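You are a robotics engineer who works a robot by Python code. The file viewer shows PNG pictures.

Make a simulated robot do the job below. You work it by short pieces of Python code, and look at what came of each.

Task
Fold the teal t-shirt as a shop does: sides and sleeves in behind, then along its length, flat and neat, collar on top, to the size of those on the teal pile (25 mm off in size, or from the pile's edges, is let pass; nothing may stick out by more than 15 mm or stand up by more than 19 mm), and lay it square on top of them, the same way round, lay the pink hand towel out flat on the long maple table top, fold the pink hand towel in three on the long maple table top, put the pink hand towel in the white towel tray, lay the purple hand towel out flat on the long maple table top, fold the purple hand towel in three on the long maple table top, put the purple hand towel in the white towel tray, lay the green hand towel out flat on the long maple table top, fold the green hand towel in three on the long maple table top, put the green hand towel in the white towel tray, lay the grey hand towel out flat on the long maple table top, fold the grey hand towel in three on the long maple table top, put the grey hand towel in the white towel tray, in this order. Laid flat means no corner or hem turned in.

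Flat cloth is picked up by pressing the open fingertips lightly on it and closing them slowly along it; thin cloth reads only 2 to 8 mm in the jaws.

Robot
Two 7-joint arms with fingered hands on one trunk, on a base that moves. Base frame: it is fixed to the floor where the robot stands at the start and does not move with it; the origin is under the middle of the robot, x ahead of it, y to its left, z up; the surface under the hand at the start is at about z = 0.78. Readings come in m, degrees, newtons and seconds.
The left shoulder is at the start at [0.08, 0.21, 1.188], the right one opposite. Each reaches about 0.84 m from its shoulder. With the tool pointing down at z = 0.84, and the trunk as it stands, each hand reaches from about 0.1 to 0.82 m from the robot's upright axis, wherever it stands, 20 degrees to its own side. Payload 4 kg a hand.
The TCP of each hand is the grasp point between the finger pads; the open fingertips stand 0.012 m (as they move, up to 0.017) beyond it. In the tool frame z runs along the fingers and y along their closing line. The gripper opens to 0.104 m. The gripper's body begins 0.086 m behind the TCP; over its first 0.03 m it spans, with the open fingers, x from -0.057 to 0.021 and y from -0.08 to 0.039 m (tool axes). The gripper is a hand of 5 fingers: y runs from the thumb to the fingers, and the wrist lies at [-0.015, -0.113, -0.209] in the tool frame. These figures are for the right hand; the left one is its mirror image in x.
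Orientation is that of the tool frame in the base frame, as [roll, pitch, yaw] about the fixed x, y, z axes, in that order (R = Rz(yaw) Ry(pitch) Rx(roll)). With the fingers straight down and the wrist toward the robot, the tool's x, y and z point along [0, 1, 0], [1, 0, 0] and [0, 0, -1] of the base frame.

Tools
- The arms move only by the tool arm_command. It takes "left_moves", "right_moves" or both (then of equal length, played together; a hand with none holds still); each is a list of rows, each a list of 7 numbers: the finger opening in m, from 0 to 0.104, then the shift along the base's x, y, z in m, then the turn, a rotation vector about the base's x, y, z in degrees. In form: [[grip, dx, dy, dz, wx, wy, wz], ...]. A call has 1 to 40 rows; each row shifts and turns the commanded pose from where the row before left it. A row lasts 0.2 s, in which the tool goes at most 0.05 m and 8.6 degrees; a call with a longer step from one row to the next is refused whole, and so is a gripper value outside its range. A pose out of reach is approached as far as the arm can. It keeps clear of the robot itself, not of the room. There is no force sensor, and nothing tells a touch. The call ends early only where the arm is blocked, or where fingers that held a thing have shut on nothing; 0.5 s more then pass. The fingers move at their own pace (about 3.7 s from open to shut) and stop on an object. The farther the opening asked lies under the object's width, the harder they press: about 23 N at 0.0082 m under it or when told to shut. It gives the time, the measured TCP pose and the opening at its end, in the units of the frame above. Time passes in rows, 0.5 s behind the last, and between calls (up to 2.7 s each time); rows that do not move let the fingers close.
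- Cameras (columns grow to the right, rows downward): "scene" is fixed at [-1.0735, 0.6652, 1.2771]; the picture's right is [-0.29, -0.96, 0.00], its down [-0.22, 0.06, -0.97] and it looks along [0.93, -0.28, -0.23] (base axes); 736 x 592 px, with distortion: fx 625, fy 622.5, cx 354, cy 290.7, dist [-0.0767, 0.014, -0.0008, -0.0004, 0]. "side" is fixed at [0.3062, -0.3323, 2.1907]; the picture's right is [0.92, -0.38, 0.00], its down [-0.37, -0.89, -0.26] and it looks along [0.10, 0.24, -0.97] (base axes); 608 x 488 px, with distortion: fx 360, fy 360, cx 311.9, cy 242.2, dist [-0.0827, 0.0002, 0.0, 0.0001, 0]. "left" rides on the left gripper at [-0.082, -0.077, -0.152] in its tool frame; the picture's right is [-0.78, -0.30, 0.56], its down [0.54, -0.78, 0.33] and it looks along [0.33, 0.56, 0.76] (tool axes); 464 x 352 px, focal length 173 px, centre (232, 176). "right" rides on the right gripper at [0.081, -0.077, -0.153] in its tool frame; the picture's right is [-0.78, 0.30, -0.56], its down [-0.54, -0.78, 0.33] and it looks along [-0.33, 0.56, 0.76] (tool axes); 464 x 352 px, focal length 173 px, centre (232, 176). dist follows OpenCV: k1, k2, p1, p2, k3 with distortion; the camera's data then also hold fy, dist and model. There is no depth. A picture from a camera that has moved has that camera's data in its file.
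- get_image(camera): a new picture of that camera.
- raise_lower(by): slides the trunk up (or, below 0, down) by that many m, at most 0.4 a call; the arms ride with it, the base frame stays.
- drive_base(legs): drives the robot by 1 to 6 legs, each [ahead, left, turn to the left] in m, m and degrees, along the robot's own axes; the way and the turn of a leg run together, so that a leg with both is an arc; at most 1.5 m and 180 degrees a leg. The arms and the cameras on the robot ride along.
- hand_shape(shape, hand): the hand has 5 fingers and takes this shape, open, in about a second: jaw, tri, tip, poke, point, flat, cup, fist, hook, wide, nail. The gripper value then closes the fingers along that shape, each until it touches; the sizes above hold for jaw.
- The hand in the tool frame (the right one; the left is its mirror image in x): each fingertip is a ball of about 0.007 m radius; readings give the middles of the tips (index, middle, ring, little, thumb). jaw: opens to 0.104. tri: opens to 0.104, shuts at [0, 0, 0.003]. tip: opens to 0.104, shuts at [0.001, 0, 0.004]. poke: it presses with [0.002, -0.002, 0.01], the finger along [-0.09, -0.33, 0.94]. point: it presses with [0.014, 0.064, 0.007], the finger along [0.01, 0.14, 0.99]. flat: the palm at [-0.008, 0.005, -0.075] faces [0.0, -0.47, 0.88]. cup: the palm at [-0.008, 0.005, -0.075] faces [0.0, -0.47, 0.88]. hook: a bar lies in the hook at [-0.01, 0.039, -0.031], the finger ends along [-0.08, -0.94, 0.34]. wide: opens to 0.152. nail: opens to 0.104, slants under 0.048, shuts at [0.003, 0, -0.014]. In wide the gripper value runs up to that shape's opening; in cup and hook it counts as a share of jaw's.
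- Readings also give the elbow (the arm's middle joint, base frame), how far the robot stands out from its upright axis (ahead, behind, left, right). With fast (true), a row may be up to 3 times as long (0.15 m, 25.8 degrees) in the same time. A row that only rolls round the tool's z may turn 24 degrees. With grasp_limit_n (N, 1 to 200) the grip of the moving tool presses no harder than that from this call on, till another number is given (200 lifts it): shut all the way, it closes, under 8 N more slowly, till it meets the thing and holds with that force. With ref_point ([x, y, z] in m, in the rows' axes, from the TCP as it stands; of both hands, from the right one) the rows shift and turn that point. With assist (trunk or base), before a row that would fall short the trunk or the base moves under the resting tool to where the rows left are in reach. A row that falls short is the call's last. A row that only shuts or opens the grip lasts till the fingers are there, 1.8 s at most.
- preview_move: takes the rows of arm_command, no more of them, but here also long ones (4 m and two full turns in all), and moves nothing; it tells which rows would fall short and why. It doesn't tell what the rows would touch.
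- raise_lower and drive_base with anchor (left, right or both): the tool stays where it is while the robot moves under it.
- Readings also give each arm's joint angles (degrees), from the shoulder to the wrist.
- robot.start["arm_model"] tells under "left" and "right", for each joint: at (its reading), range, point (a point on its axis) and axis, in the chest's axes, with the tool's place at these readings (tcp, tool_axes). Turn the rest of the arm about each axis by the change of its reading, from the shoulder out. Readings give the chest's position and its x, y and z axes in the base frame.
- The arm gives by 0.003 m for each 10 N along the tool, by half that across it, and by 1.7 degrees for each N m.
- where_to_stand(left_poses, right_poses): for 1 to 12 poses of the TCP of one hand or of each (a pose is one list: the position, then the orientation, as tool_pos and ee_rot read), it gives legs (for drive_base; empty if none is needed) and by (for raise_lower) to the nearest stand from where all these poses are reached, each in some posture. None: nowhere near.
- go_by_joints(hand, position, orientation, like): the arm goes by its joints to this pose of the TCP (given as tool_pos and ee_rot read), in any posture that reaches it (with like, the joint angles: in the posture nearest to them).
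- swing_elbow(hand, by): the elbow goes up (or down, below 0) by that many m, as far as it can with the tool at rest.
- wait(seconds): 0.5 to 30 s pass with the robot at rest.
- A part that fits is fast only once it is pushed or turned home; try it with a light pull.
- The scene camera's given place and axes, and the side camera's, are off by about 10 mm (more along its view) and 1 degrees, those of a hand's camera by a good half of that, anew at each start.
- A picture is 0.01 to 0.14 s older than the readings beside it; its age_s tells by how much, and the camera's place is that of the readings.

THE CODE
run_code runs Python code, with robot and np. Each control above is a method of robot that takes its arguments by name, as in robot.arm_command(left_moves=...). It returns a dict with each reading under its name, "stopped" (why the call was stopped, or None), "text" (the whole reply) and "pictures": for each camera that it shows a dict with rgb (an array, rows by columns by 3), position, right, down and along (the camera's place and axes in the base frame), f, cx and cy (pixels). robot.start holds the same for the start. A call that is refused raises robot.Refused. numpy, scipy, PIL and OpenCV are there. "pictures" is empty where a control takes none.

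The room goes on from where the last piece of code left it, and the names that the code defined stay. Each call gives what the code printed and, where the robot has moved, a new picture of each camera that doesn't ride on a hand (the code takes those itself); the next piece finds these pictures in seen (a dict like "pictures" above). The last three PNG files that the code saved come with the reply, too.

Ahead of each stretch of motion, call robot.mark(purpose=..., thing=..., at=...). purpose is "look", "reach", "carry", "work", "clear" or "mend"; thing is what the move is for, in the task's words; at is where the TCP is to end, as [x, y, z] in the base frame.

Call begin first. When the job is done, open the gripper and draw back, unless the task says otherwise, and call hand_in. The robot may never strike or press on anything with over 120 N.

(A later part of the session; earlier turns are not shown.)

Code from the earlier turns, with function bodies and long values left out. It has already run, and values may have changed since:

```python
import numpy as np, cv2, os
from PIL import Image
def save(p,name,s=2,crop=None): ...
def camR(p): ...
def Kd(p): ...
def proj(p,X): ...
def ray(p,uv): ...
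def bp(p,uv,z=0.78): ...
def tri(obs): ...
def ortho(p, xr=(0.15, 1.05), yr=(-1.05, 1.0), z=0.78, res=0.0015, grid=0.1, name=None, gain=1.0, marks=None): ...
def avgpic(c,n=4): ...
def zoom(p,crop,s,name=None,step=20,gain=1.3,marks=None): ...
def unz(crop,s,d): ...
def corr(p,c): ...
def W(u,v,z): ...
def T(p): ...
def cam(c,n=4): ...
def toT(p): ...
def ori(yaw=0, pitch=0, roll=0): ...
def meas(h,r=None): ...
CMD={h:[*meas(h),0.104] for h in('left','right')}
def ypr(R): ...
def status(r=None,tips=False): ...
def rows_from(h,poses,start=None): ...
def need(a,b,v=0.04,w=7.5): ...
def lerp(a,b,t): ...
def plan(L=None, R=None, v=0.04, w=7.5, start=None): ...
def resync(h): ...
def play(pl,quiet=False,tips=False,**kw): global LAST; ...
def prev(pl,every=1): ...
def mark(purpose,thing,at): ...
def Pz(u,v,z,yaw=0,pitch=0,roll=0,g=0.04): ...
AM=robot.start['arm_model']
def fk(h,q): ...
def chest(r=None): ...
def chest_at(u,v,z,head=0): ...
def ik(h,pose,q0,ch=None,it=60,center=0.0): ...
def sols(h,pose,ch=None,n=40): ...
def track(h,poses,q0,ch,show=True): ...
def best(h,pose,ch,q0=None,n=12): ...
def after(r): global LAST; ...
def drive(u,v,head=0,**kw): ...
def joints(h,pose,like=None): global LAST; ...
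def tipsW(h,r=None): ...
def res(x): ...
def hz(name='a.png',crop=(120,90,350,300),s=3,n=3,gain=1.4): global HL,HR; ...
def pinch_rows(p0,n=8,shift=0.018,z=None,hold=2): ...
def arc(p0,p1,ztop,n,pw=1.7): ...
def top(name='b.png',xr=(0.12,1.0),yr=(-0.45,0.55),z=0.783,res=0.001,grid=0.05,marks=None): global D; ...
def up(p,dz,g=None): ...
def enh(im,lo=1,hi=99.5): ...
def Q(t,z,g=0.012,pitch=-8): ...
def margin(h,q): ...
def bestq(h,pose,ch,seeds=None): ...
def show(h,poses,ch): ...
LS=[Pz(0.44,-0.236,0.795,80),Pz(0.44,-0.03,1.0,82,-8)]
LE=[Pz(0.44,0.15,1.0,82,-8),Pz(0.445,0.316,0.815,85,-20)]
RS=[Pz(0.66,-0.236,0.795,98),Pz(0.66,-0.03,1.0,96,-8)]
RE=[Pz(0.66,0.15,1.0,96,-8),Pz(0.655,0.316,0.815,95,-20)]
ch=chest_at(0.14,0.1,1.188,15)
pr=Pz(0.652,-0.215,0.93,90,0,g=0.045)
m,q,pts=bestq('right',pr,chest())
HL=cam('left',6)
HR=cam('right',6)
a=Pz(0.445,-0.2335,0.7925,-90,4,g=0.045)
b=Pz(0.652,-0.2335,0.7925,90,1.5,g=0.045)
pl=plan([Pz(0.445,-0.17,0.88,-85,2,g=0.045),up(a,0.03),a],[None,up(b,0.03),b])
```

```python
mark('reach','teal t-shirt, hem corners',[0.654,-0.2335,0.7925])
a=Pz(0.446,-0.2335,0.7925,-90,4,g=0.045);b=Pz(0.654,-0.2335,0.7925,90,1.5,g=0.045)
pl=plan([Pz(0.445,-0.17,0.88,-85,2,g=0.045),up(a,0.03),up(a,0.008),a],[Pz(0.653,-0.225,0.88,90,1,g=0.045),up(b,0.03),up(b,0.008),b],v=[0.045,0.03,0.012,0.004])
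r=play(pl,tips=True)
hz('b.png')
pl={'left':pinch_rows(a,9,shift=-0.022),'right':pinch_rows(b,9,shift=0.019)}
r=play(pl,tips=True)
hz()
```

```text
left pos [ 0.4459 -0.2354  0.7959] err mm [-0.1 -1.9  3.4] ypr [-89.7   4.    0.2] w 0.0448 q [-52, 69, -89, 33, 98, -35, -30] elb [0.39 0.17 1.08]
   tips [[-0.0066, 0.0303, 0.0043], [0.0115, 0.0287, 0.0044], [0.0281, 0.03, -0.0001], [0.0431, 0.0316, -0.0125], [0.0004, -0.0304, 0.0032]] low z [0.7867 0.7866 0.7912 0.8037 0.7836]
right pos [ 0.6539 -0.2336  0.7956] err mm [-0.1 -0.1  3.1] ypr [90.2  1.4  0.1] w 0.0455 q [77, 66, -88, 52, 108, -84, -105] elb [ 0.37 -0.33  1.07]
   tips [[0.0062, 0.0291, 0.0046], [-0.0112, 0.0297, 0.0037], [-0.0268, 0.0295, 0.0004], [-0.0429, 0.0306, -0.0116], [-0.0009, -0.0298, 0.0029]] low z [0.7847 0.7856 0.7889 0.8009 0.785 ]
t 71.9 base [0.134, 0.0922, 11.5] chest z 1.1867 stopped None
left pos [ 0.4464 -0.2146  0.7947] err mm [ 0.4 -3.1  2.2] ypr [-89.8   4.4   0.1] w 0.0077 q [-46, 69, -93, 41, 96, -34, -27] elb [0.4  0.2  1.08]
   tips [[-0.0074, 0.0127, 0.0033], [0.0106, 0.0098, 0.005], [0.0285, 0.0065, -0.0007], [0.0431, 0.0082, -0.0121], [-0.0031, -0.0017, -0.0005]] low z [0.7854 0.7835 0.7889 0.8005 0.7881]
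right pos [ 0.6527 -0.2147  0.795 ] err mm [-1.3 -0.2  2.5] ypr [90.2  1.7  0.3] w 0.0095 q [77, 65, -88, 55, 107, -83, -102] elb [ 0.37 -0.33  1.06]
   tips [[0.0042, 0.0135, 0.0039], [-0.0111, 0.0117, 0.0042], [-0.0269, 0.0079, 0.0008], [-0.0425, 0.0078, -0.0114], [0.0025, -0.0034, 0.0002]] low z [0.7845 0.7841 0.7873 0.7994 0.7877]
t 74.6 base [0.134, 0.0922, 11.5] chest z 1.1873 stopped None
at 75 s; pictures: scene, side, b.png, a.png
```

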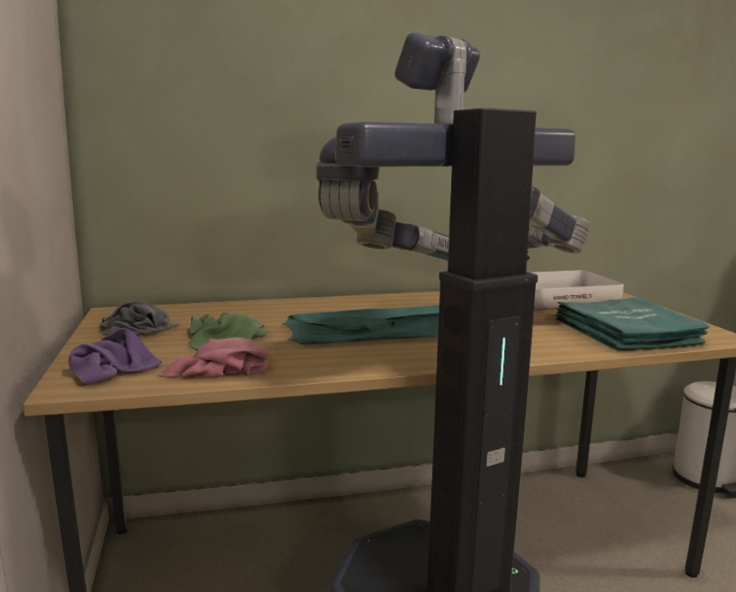

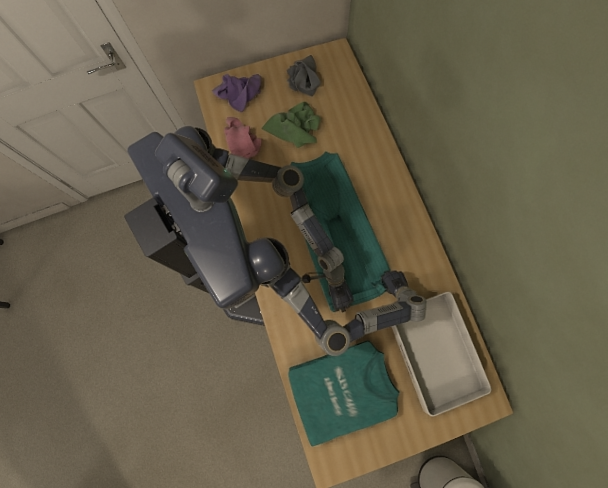

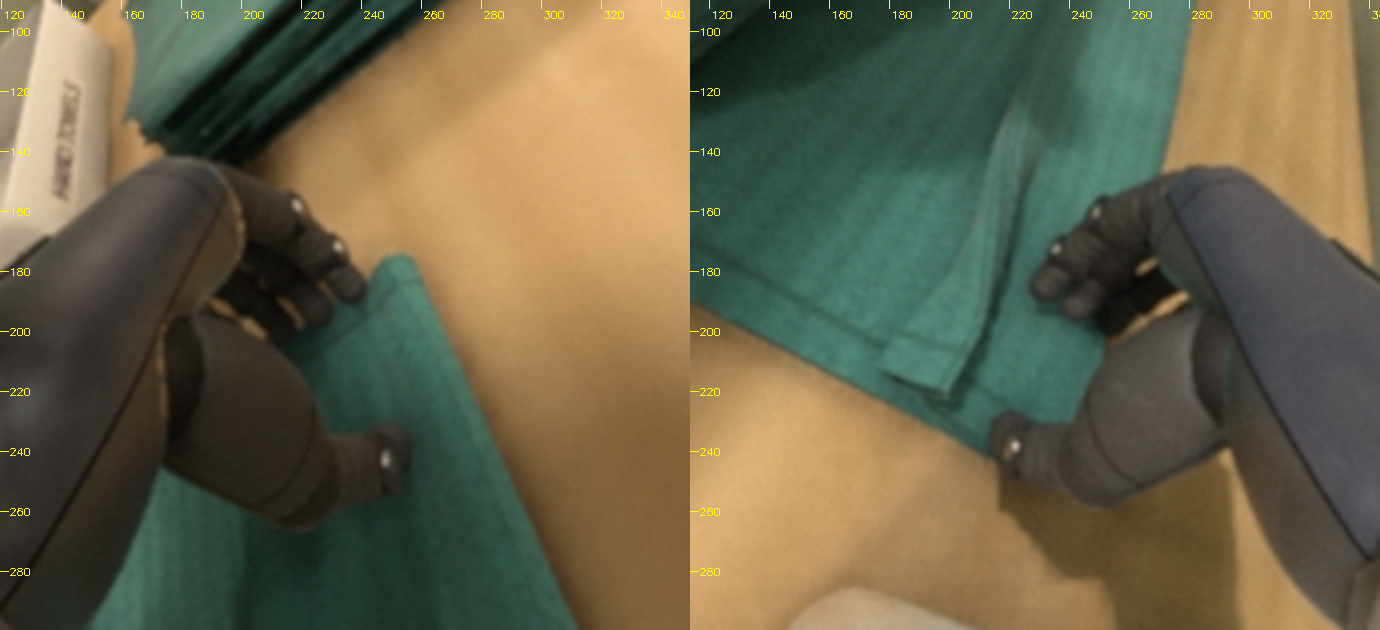

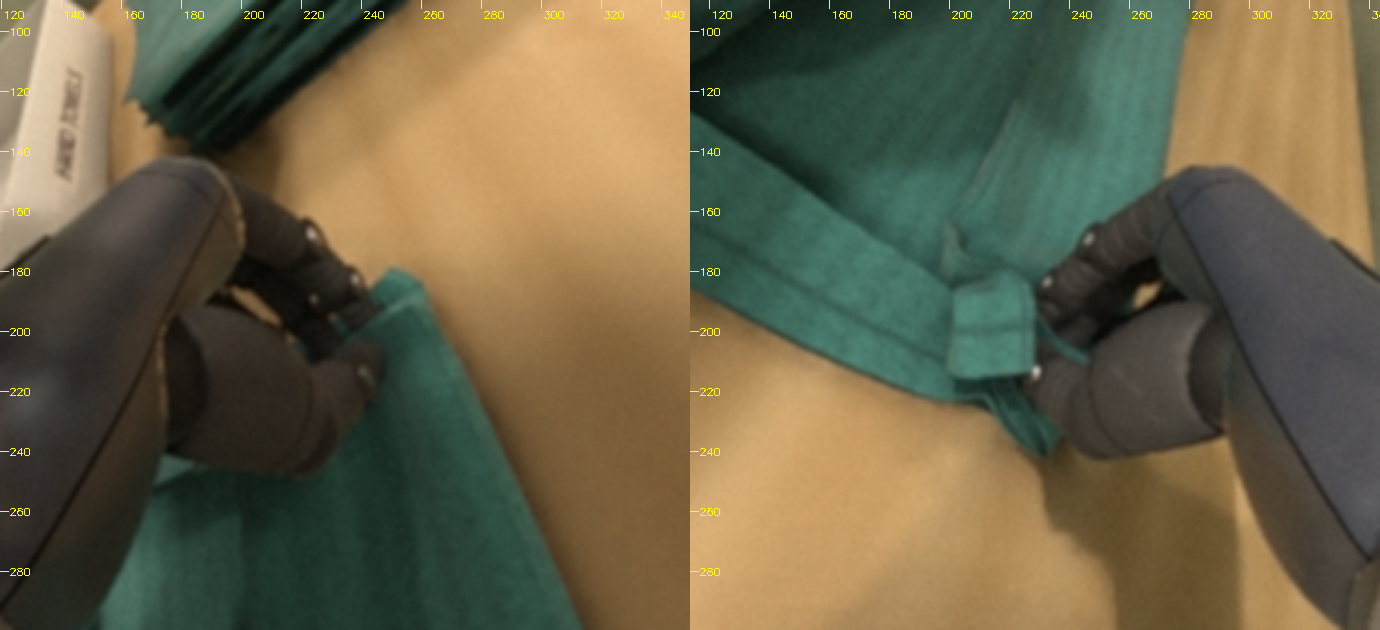

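```python
top('c.png',xr=(0.35,0.75),yr=(-0.35,0.5),z=0.79,res=0.001)
AL=arc(tuple(CMD['left']),Pz(0.450,0.315,0.82,-90,20,g=0),1.015,26,pw=1.6)
AR=arc(tuple(CMD['right']),Pz(0.652,0.305,0.82,90,-15,g=0),1.015,26,pw=1.6)
mark('work','teal t-shirt, fold along its length',AR[-1][0])
r=play({'left':AL[:16],'right':AR[:16]})
hz(crop=(0,0,464,352),s=1.5,gain=1.6)
S=cam('scene',4);zoom(S,(250,170,480,355),5,'b.png',gain=1.8);
```

```text
left pos [0.4491 0.1382 0.9956] err mm [ 0.4 -2.1 -0.4] ypr [-90.   13.9   0. ] w 0.0014 q [34, 79, -85, 110, 110, -55, -38] elb [0.33 0.56 1.13]
right pos [0.6519 0.1323 0.9964] err mm [-0.7 -0.3  0.4] ypr [90.1 -8.3  0. ] w 0.0042 q [39, 91, -84, 83, 105, -71, -32] elb [ 0.53 -0.22  1.19]
t 78.4 base [0.134, 0.0922, 11.5] chest z 1.1865 stopped None
at 79 s; pictures: scene, side, c.png, a.png, b.png
```

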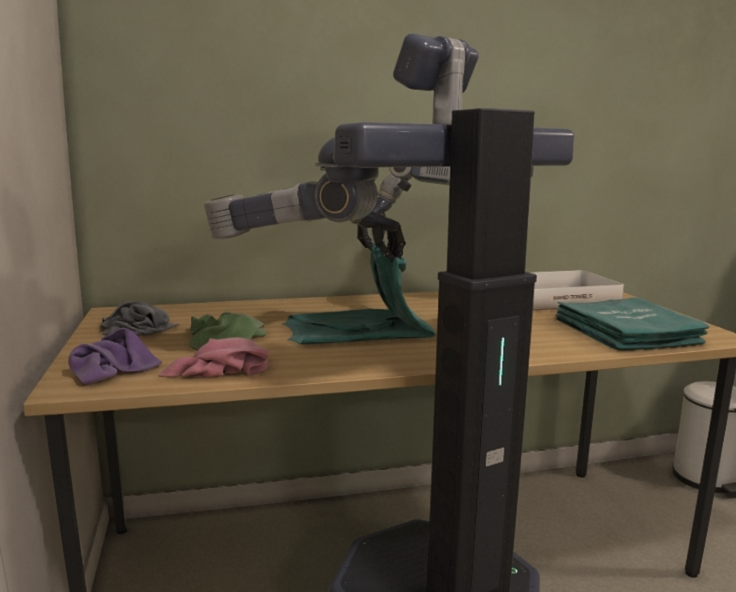

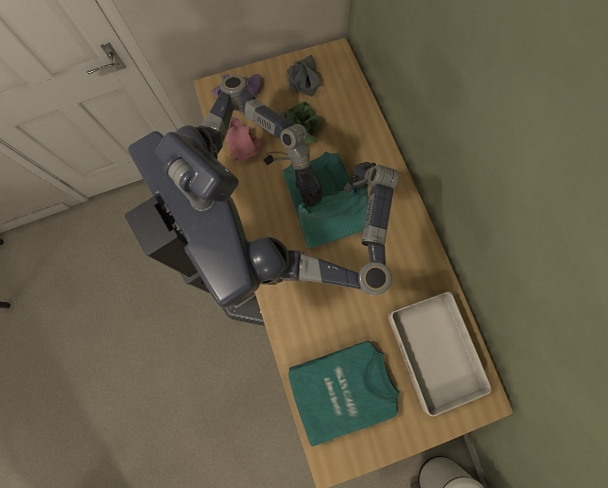

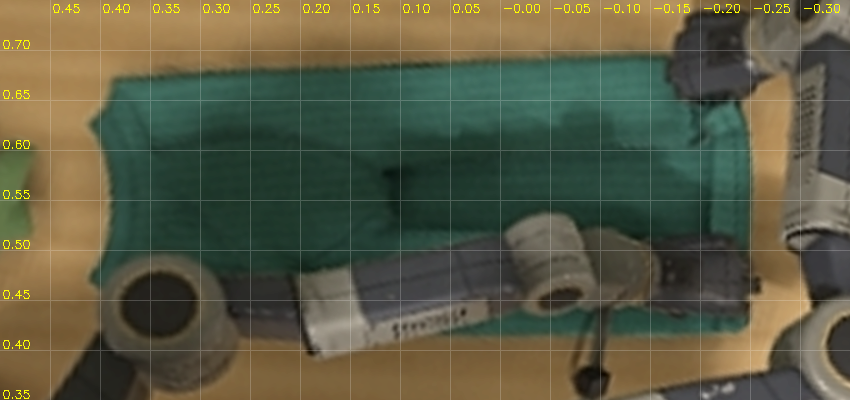

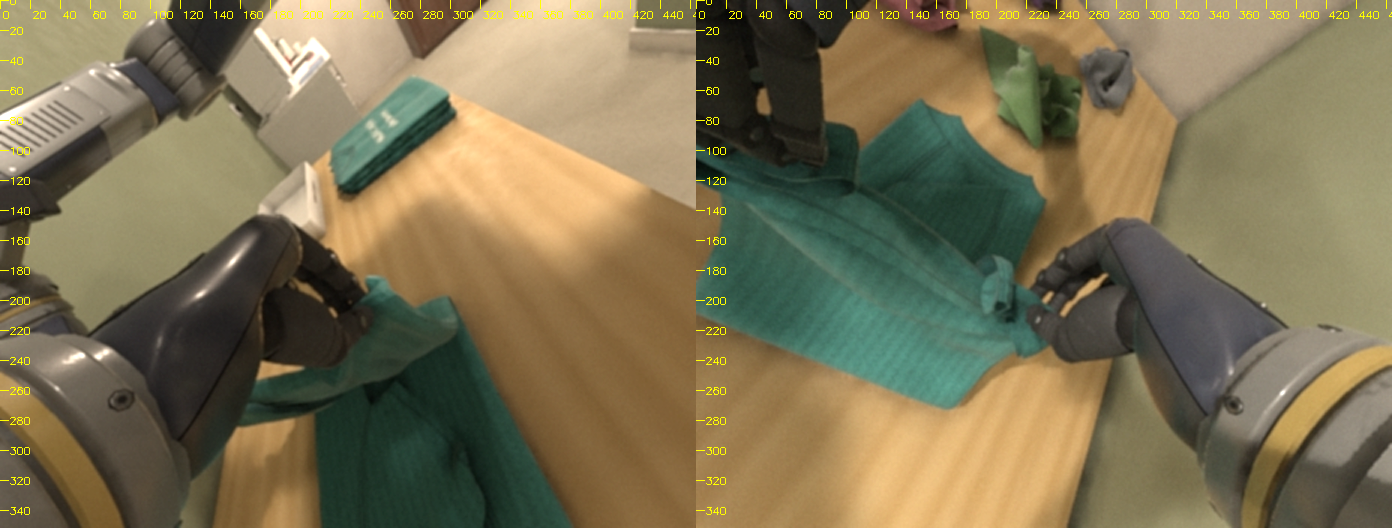

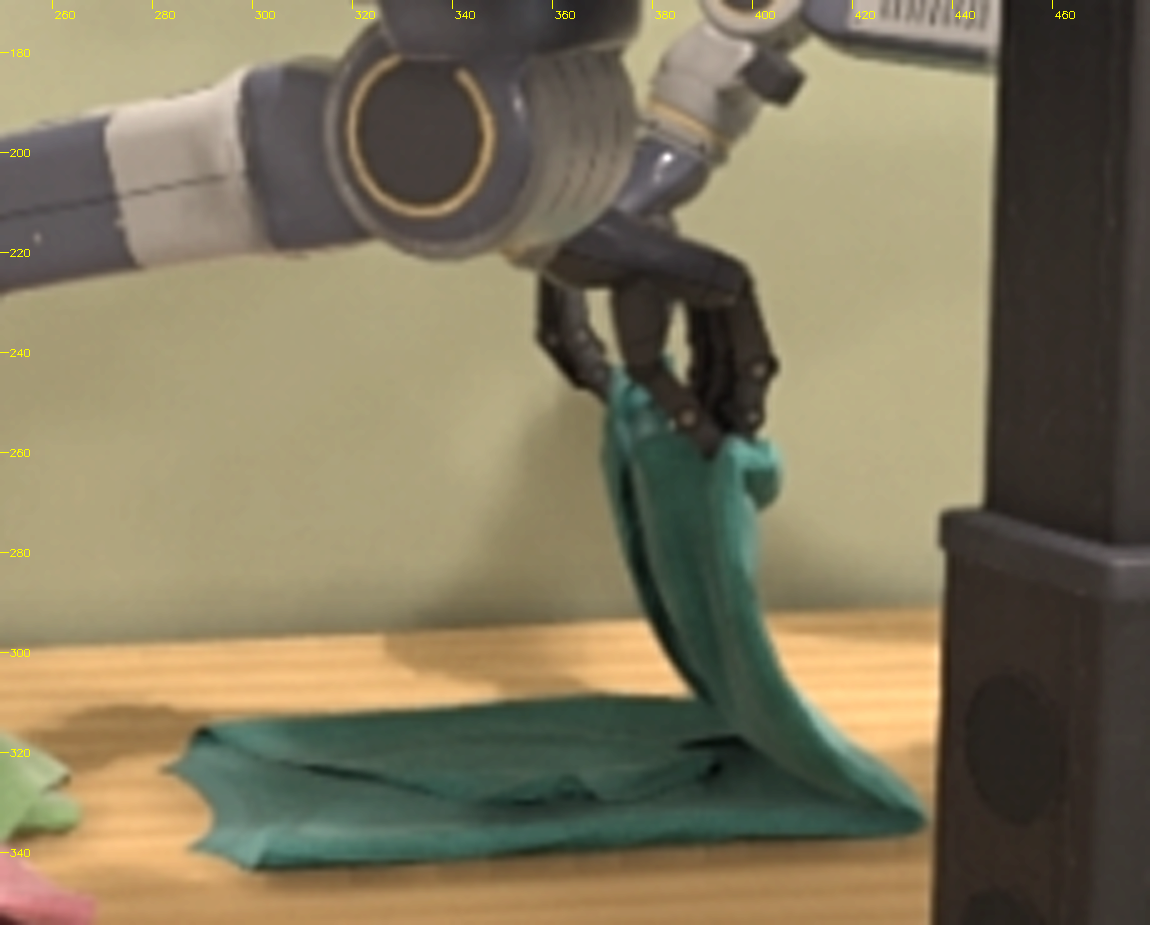

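```python
r=play({'left':AL[16:],'right':AR[16:]})
hz(crop=(0,0,464,352),s=1.5,gain=1.6)
top('c.png',xr=(0.35,0.75),yr=(-0.05,0.5),z=0.795,res=0.0007)
S=cam('scene',4);zoom(S,(260,250,440,355),6,'b.png',gain=1.8);
```

```text
left pos [0.4506 0.3142 0.8201] err mm [ 0.6 -0.8  0.1] ypr [-89.8  19.6  -0.2] w 0.0014 q [64, 56, -100, 87, 113, -73, -91] elb [0.18 0.57 1.02]
right pos [0.6513 0.305  0.8207] err mm [-0.7  0.   0.7] ypr [ 89.9 -14.9  -0.1] w 0.0038 q [0, 77, -96, 47, 96, -57, -32] elb [ 0.55 -0.02  1.12]
t 82.4 base [0.134, 0.0922, 11.5] chest z 1.1882 stopped None
at 83 s; pictures: scene, side, a.png, c.png, b.png
```

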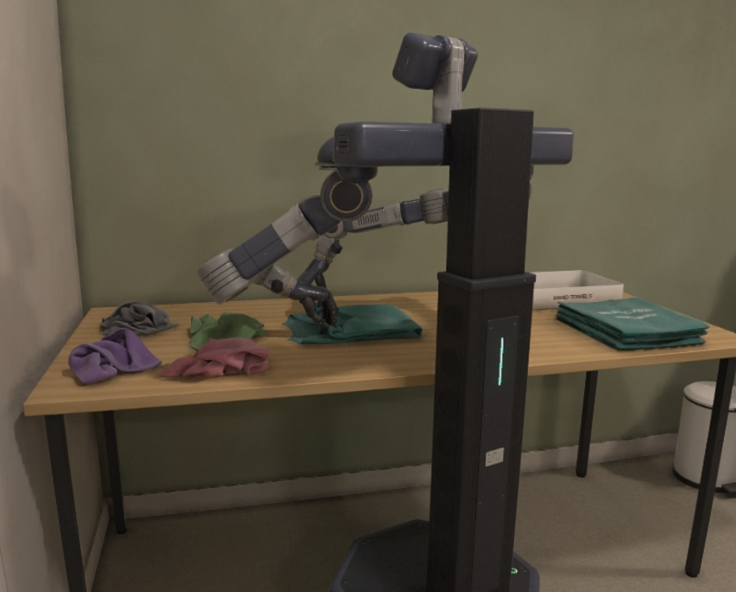

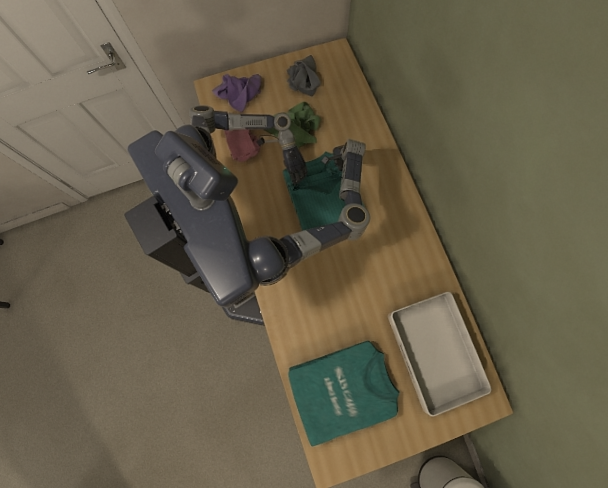

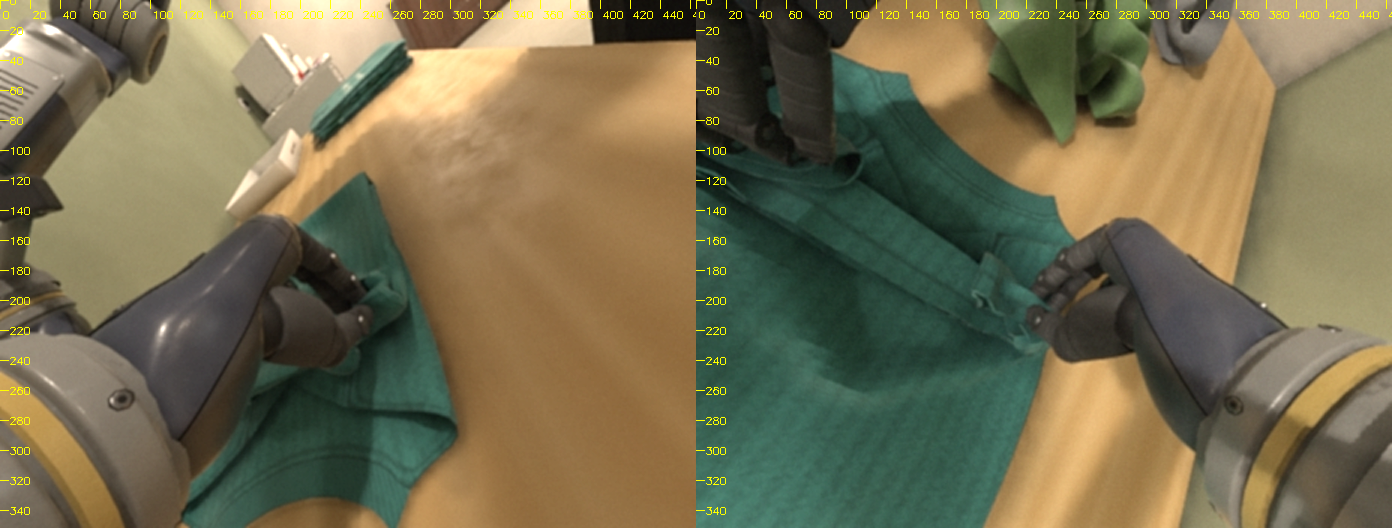

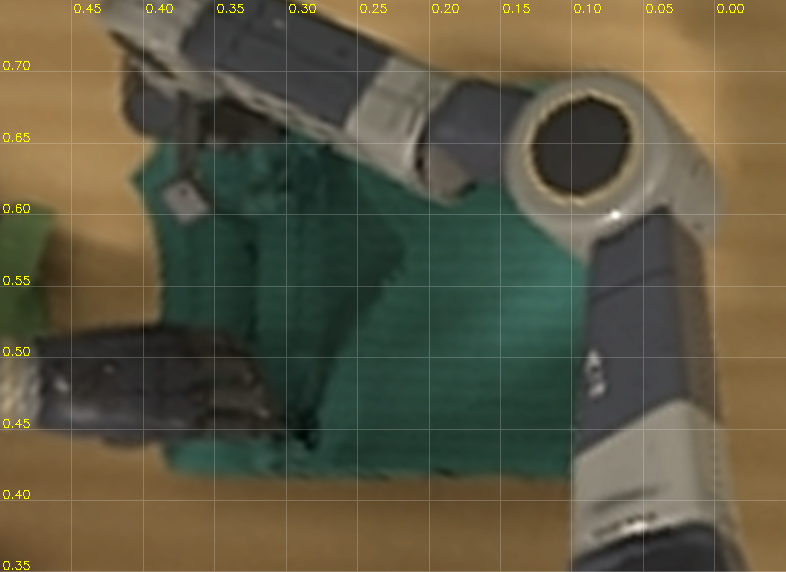

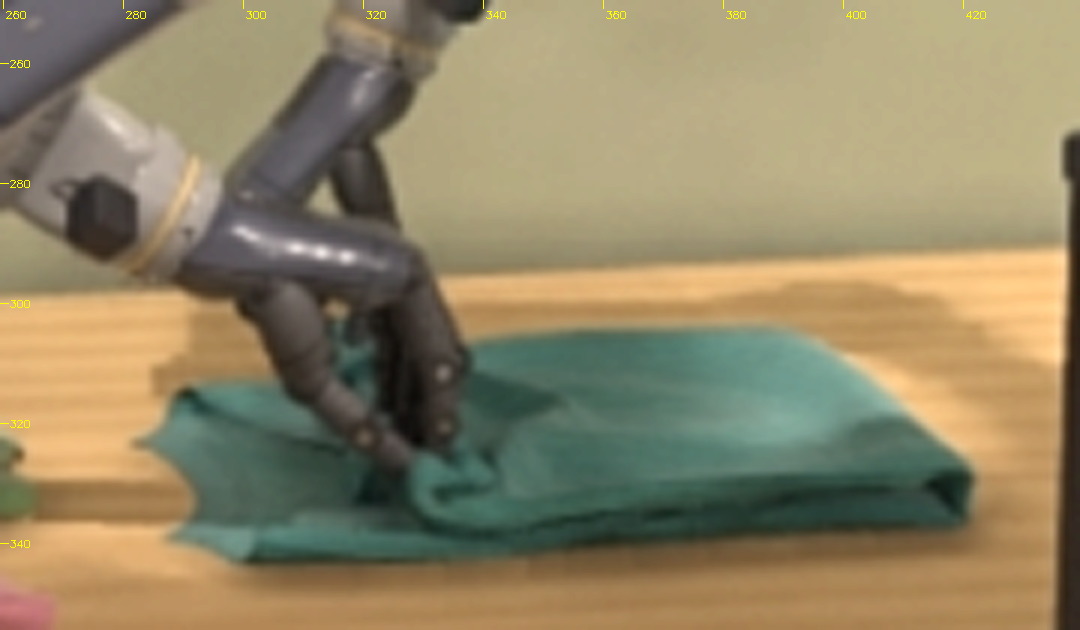

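```python
def bpu(p,uv,u):
    q=toT(p); v=ray(q,uv); return q['position']+v*((u-q['position'][0])/v[:,0])[:,None]
print('fold near end',bpu(S,[[421.3,330],[419,337],[418,326]],0.42).round(3))
print('near shoulder',bpu(S,[[300,343],[300,338]],0.422).round(3))
print('roll',bpu(S,[[328,330],[340,331]],0.425).round(3))
Image.fromarray(np.hstack([ortho(toT(HL),(0.38,0.72),(0.0,0.45),z=0.795,res=0.0007,grid=0.05,gain=1.8),ortho(toT(HR),(0.38,0.72),(0.0,0.45),z=0.795,res=0.0007,grid=0.05,gain=1.8)])).save('a.png')
zoom(HR,(0,20,300,280),4,'b.png',gain=2.2);
```

```text
fold near end [[0.42  0.065 0.797]
 [0.42  0.071 0.778]
 [0.42  0.074 0.809]]
near shoulder [[0.422 0.391 0.782]
 [0.422 0.391 0.796]]
roll [[0.425 0.317 0.812]
 [0.425 0.286 0.807]]
at 83 s; pictures: a.png, b.png
```

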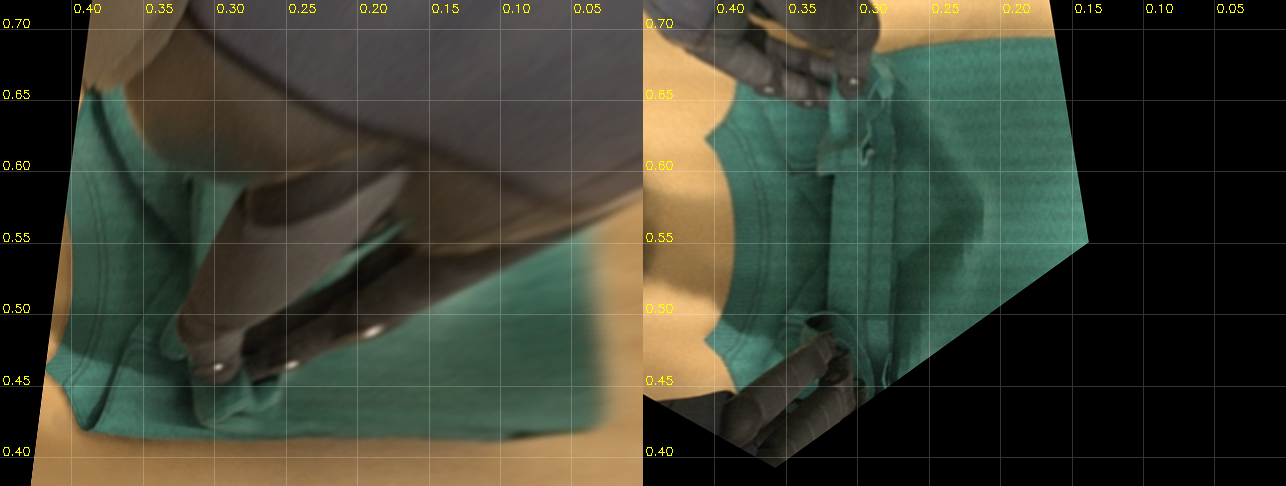

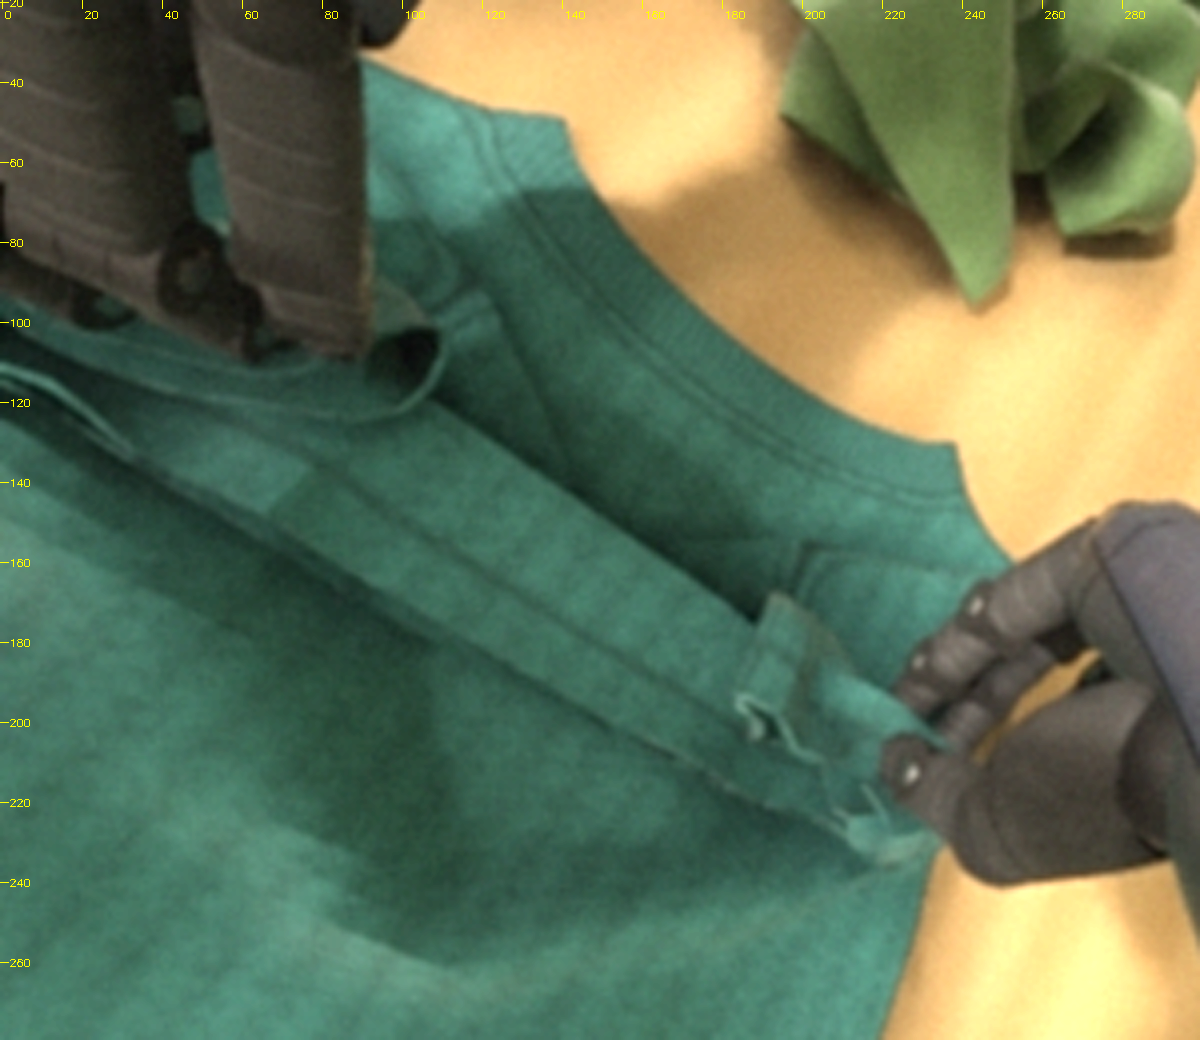

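```python
mark('clear','teal t-shirt, hem',[0.652,0.41,0.88])
L=[Pz(0.45,0.321,0.818,-90,15,g=0),Pz(0.45,0.326,0.817,-90,9,g=0.014),Pz(0.45,0.332,0.816,-90,3,g=0.026),Pz(0.45,0.345,0.815,-90,-4,g=0.036),Pz(0.45,0.42,0.8125,-90,-7,g=0.036),Pz(0.45,0.425,0.85,-90,-5,g=0.04),Pz(0.44,0.42,0.90,-85,-2,g=0.045)]
Rr=[Pz(0.652,0.312,0.818,90,-12,g=0),Pz(0.652,0.319,0.816,90,-7,g=0.014),Pz(0.652,0.327,0.815,90,-1,g=0.026),Pz(0.652,0.34,0.814,90,5,g=0.036),Pz(0.65,0.415,0.8115,90,10,g=0.036),Pz(0.65,0.415,0.85,90,10,g=0.04),Pz(0.66,0.36,0.90,85,8,g=0.045)]
pl=plan(L,Rr,v=[0.005,0.003,0.003,0.007,0.012,0.02,0.035])
r=robot.preview_move(left_moves=rows_from('left',pl['left']),right_moves=rows_from('right',pl['right']));print(r['text'][:300])
if 'every row' in r['text']:
    r=play(pl)
    hz(crop=(0,0,464,352),s=1.5,gain=1.8)
    top('c.png',xr=(0.35,0.75),yr=(-0.05,0.5),z=0.795,res=0.0007)
    S=cam('scene',4);zoom(S,(260,270,440,355),6,'b.png',gain=1.8);
```

```text
every row is in reach
left fingertips at the last pose, as now bent (base frame): [[0.463, 0.378, 0.895], [0.476, 0.384, 0.896], [0.494, 0.389, 0.9], [0.508, 0.386, 0.912], [0.464, 0.392, 0.899]]
right fingertips at the last pose, as now bent (base frame): [[0.674, 0.331, 0.897], [0.693, 0.327, 0.89
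left pos [0.4403 0.4193 0.9003] err mm [ 0.3 -0.7  0.3] ypr [-85.   -2.3  -0.1] w 0.0451 q [69, 77, -95, 99, 110, -77, -75] elb [0.16 0.62 1.12]
right pos [0.6591 0.3602 0.8999] err mm [-0.9  0.2 -0.1] ypr [85.2  8.   0.1] w 0.0434 q [8, 77, -88, 58, 98, -43, -30] elb [ 0.55 -0.06  1.12]
t 88.6 base [0.134, 0.0922, 11.5] chest z 1.1878 stopped None
at 89 s; pictures: scene, side, a.png, c.png, b.png
```

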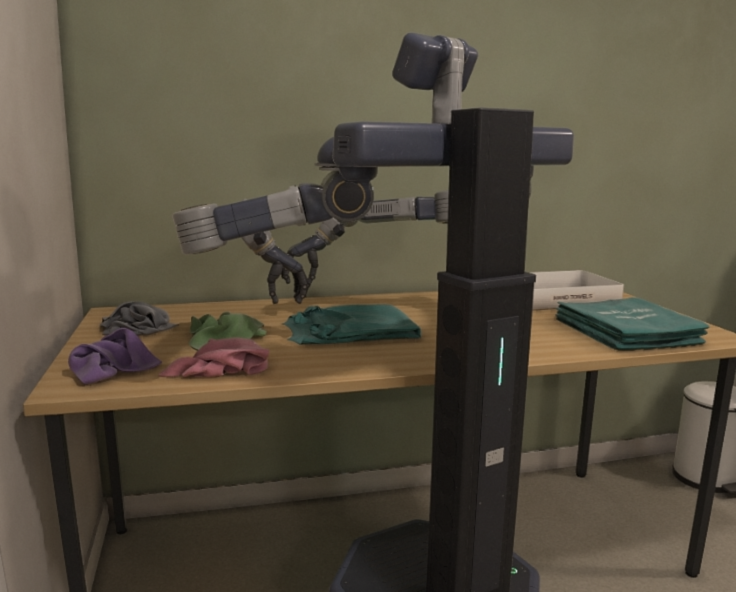

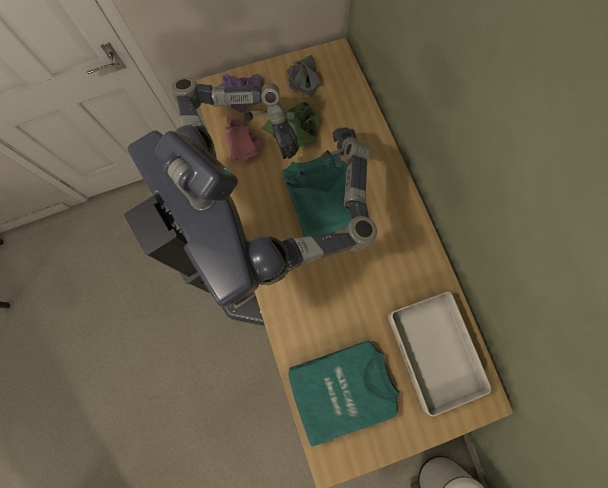

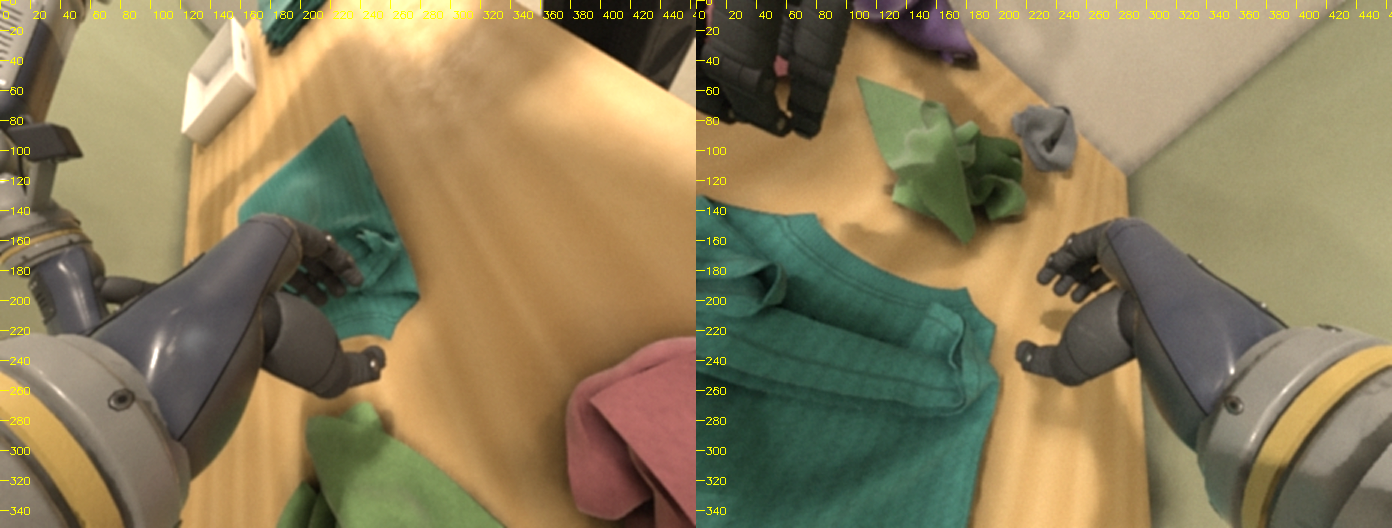

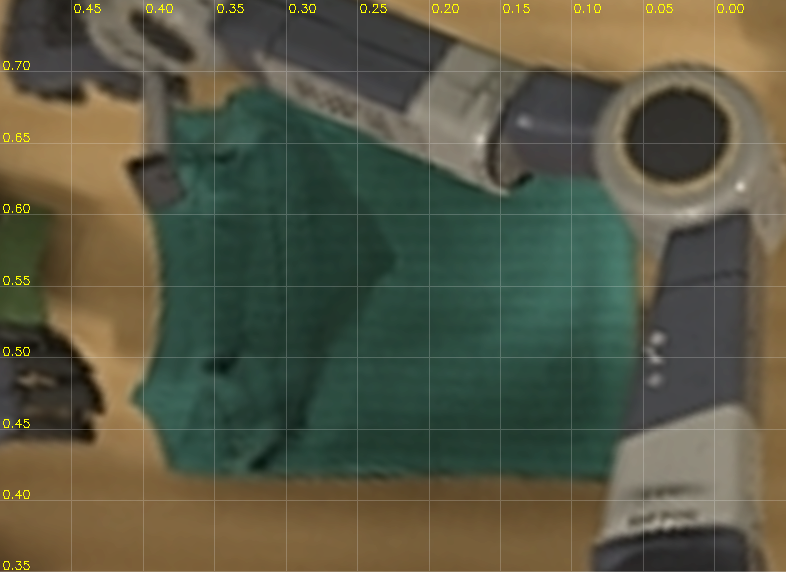

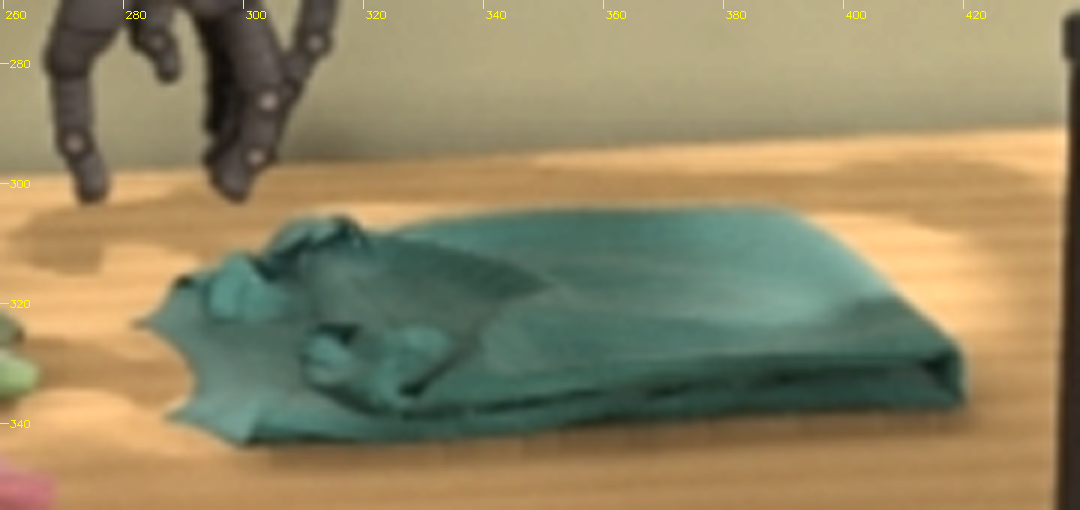

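```python
HL=cam('left',10);HR=cam('right',10)
zoom(HL,(190,120,300,240),8,'a.png',gain=2.0)
zoom(HR,(0,130,220,300),6,'b.png',gain=2.4)
ortho(toT(HR),(0.40,0.72),(0.2,0.45),z=0.812,res=0.0004,grid=0.05,gain=2.2,name='c.png');
```

```text
at 89 s; pictures: a.png, b.png, c.png
```

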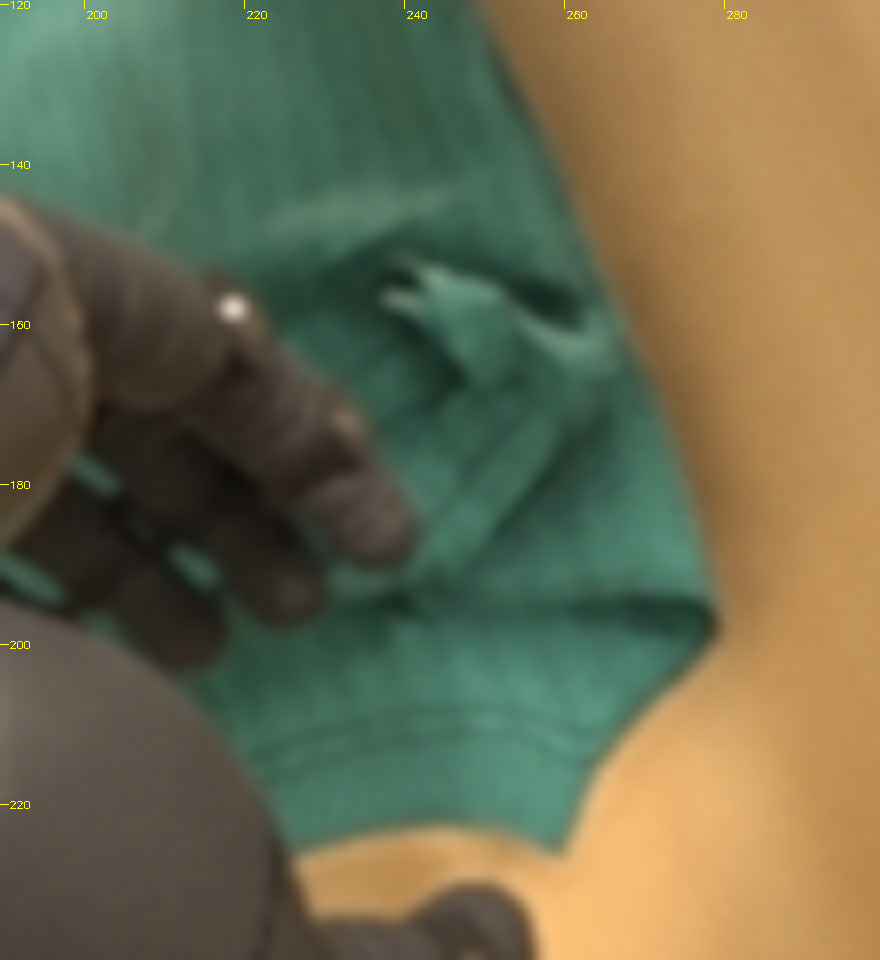

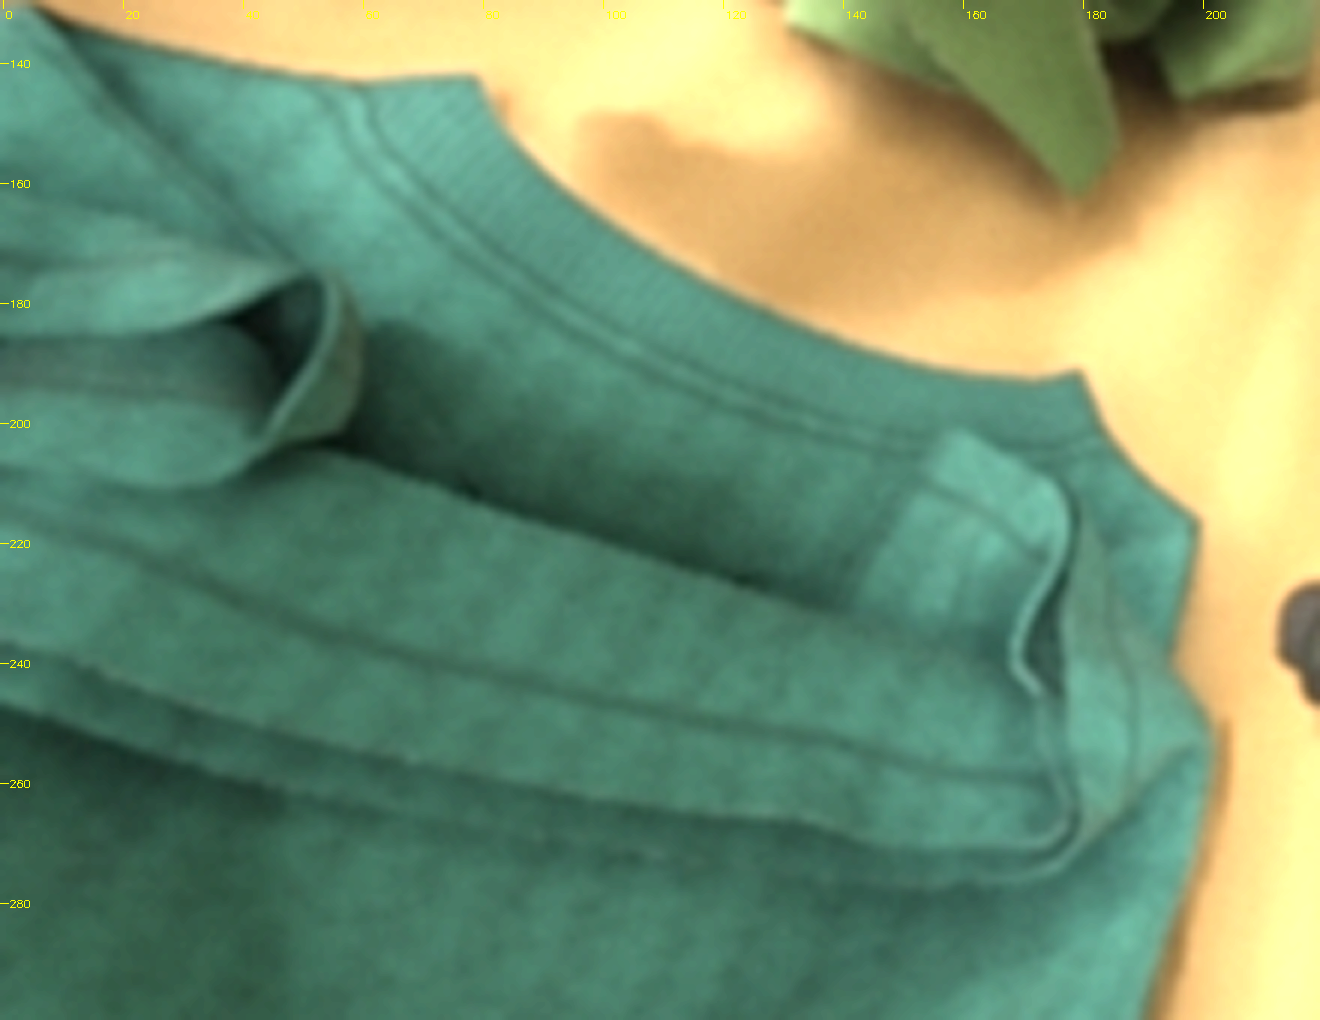

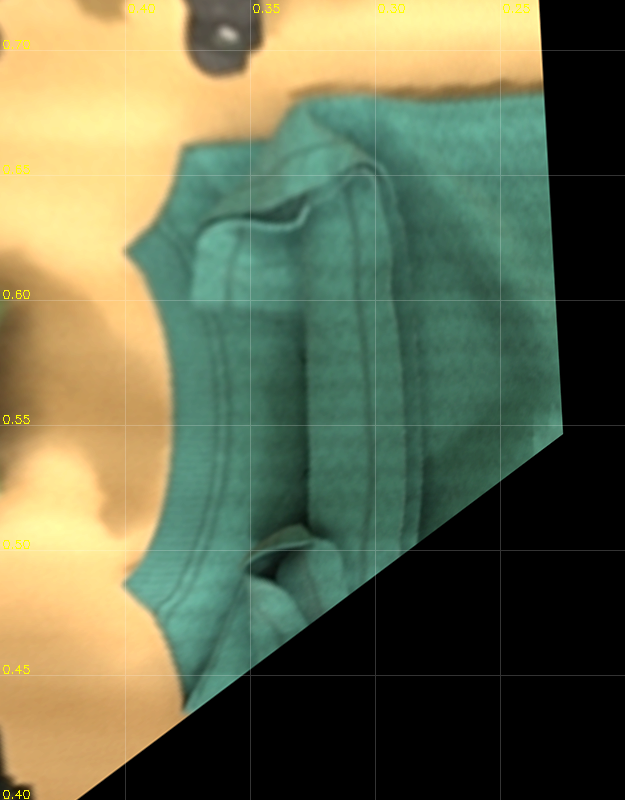

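```python
mark('mend','teal t-shirt, turn the hem out flat',[0.615,0.43,0.826])
def Lq(v,dz=0,p=-20): return Pz(0.482,v+0.043,0.825+dz,-90,p,g=0.08)
def Rq(v,dz=0,p=22): return Pz(0.617,v-0.0+0.0425,0.8255+dz,90,p,g=0.08)
L=[Lq(0.255,0.05),Lq(0.245,0.02),Lq(0.25),Lq(0.345),Lq(0.39,-0.002),Lq(0.39,0.03),Pz(0.45,0.42,0.905,-85,-5,g=0.08)]
Rr=[Rq(0.255,0.05),Rq(0.245,0.02),Rq(0.25),Rq(0.345),Rq(0.385,-0.002),Rq(0.385,0.03),Pz(0.66,0.36,0.905,85,10,g=0.08)]
pl=plan(L,Rr,v=[0.025,0.016,0.008,0.012,0.012,0.02,0.035])
r=prev(pl)
if 'every row' in r['text']:
    r=play(pl)
    HL=cam('left',6);HR=cam('right',6)
    Image.fromarray(np.hstack([zoom(HL,(170,70,310,240),4,gain=2.0),zoom(HR,(0,130,220,300),4,gain=2.4)])).save('a.png')
    top('c.png',xr=(0.35,0.75),yr=(-0.05,0.5),z=0.795,res=0.0007)
    S=cam('scene',4);zoom(S,(260,270,440,355),6,'b.png',gain=1.8);
```

```text
28 rows, every 1 : every row is in reach
left fingertips at the last pose, as now bent (base frame): [[0.47, 0.362, 0.898], [0.487, 0.361, 0.898], [0.504, 0.361, 0.902], [0.519, 0.358, 0.914], [0.475, 0.42, 0.905]]
right fingertips at the last pose, as now bent (base frame): [[0.679, 0.348, 0.906], [0.696, 0.345, 0.906], [0.712, 0.343, 0.91], [0.727, 0.341, 0.922], [0.676, 0.289, 0.897]]
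left pos [0.4498 0.4187 0.9054] err mm [-0.2 -1.3  0.4] ypr [-84.9  -4.9   0.4] w 0.0794 q [67, 81, -96, 99, 111, -74, -73] elb [0.17 0.62 1.14]
right pos [0.659  0.3604 0.9053] err mm [-1.   0.4  0.3] ypr [85.   9.9 -0.1] w 0.0801 q [10, 77, -89, 60, 99, -41, -30] elb [ 0.55 -0.07  1.12]
t 94.7 base [0.134, 0.0922, 11.5] chest z 1.1882 stopped None
at 95 s; pictures: scene, side, a.png, c.png, b.png
```

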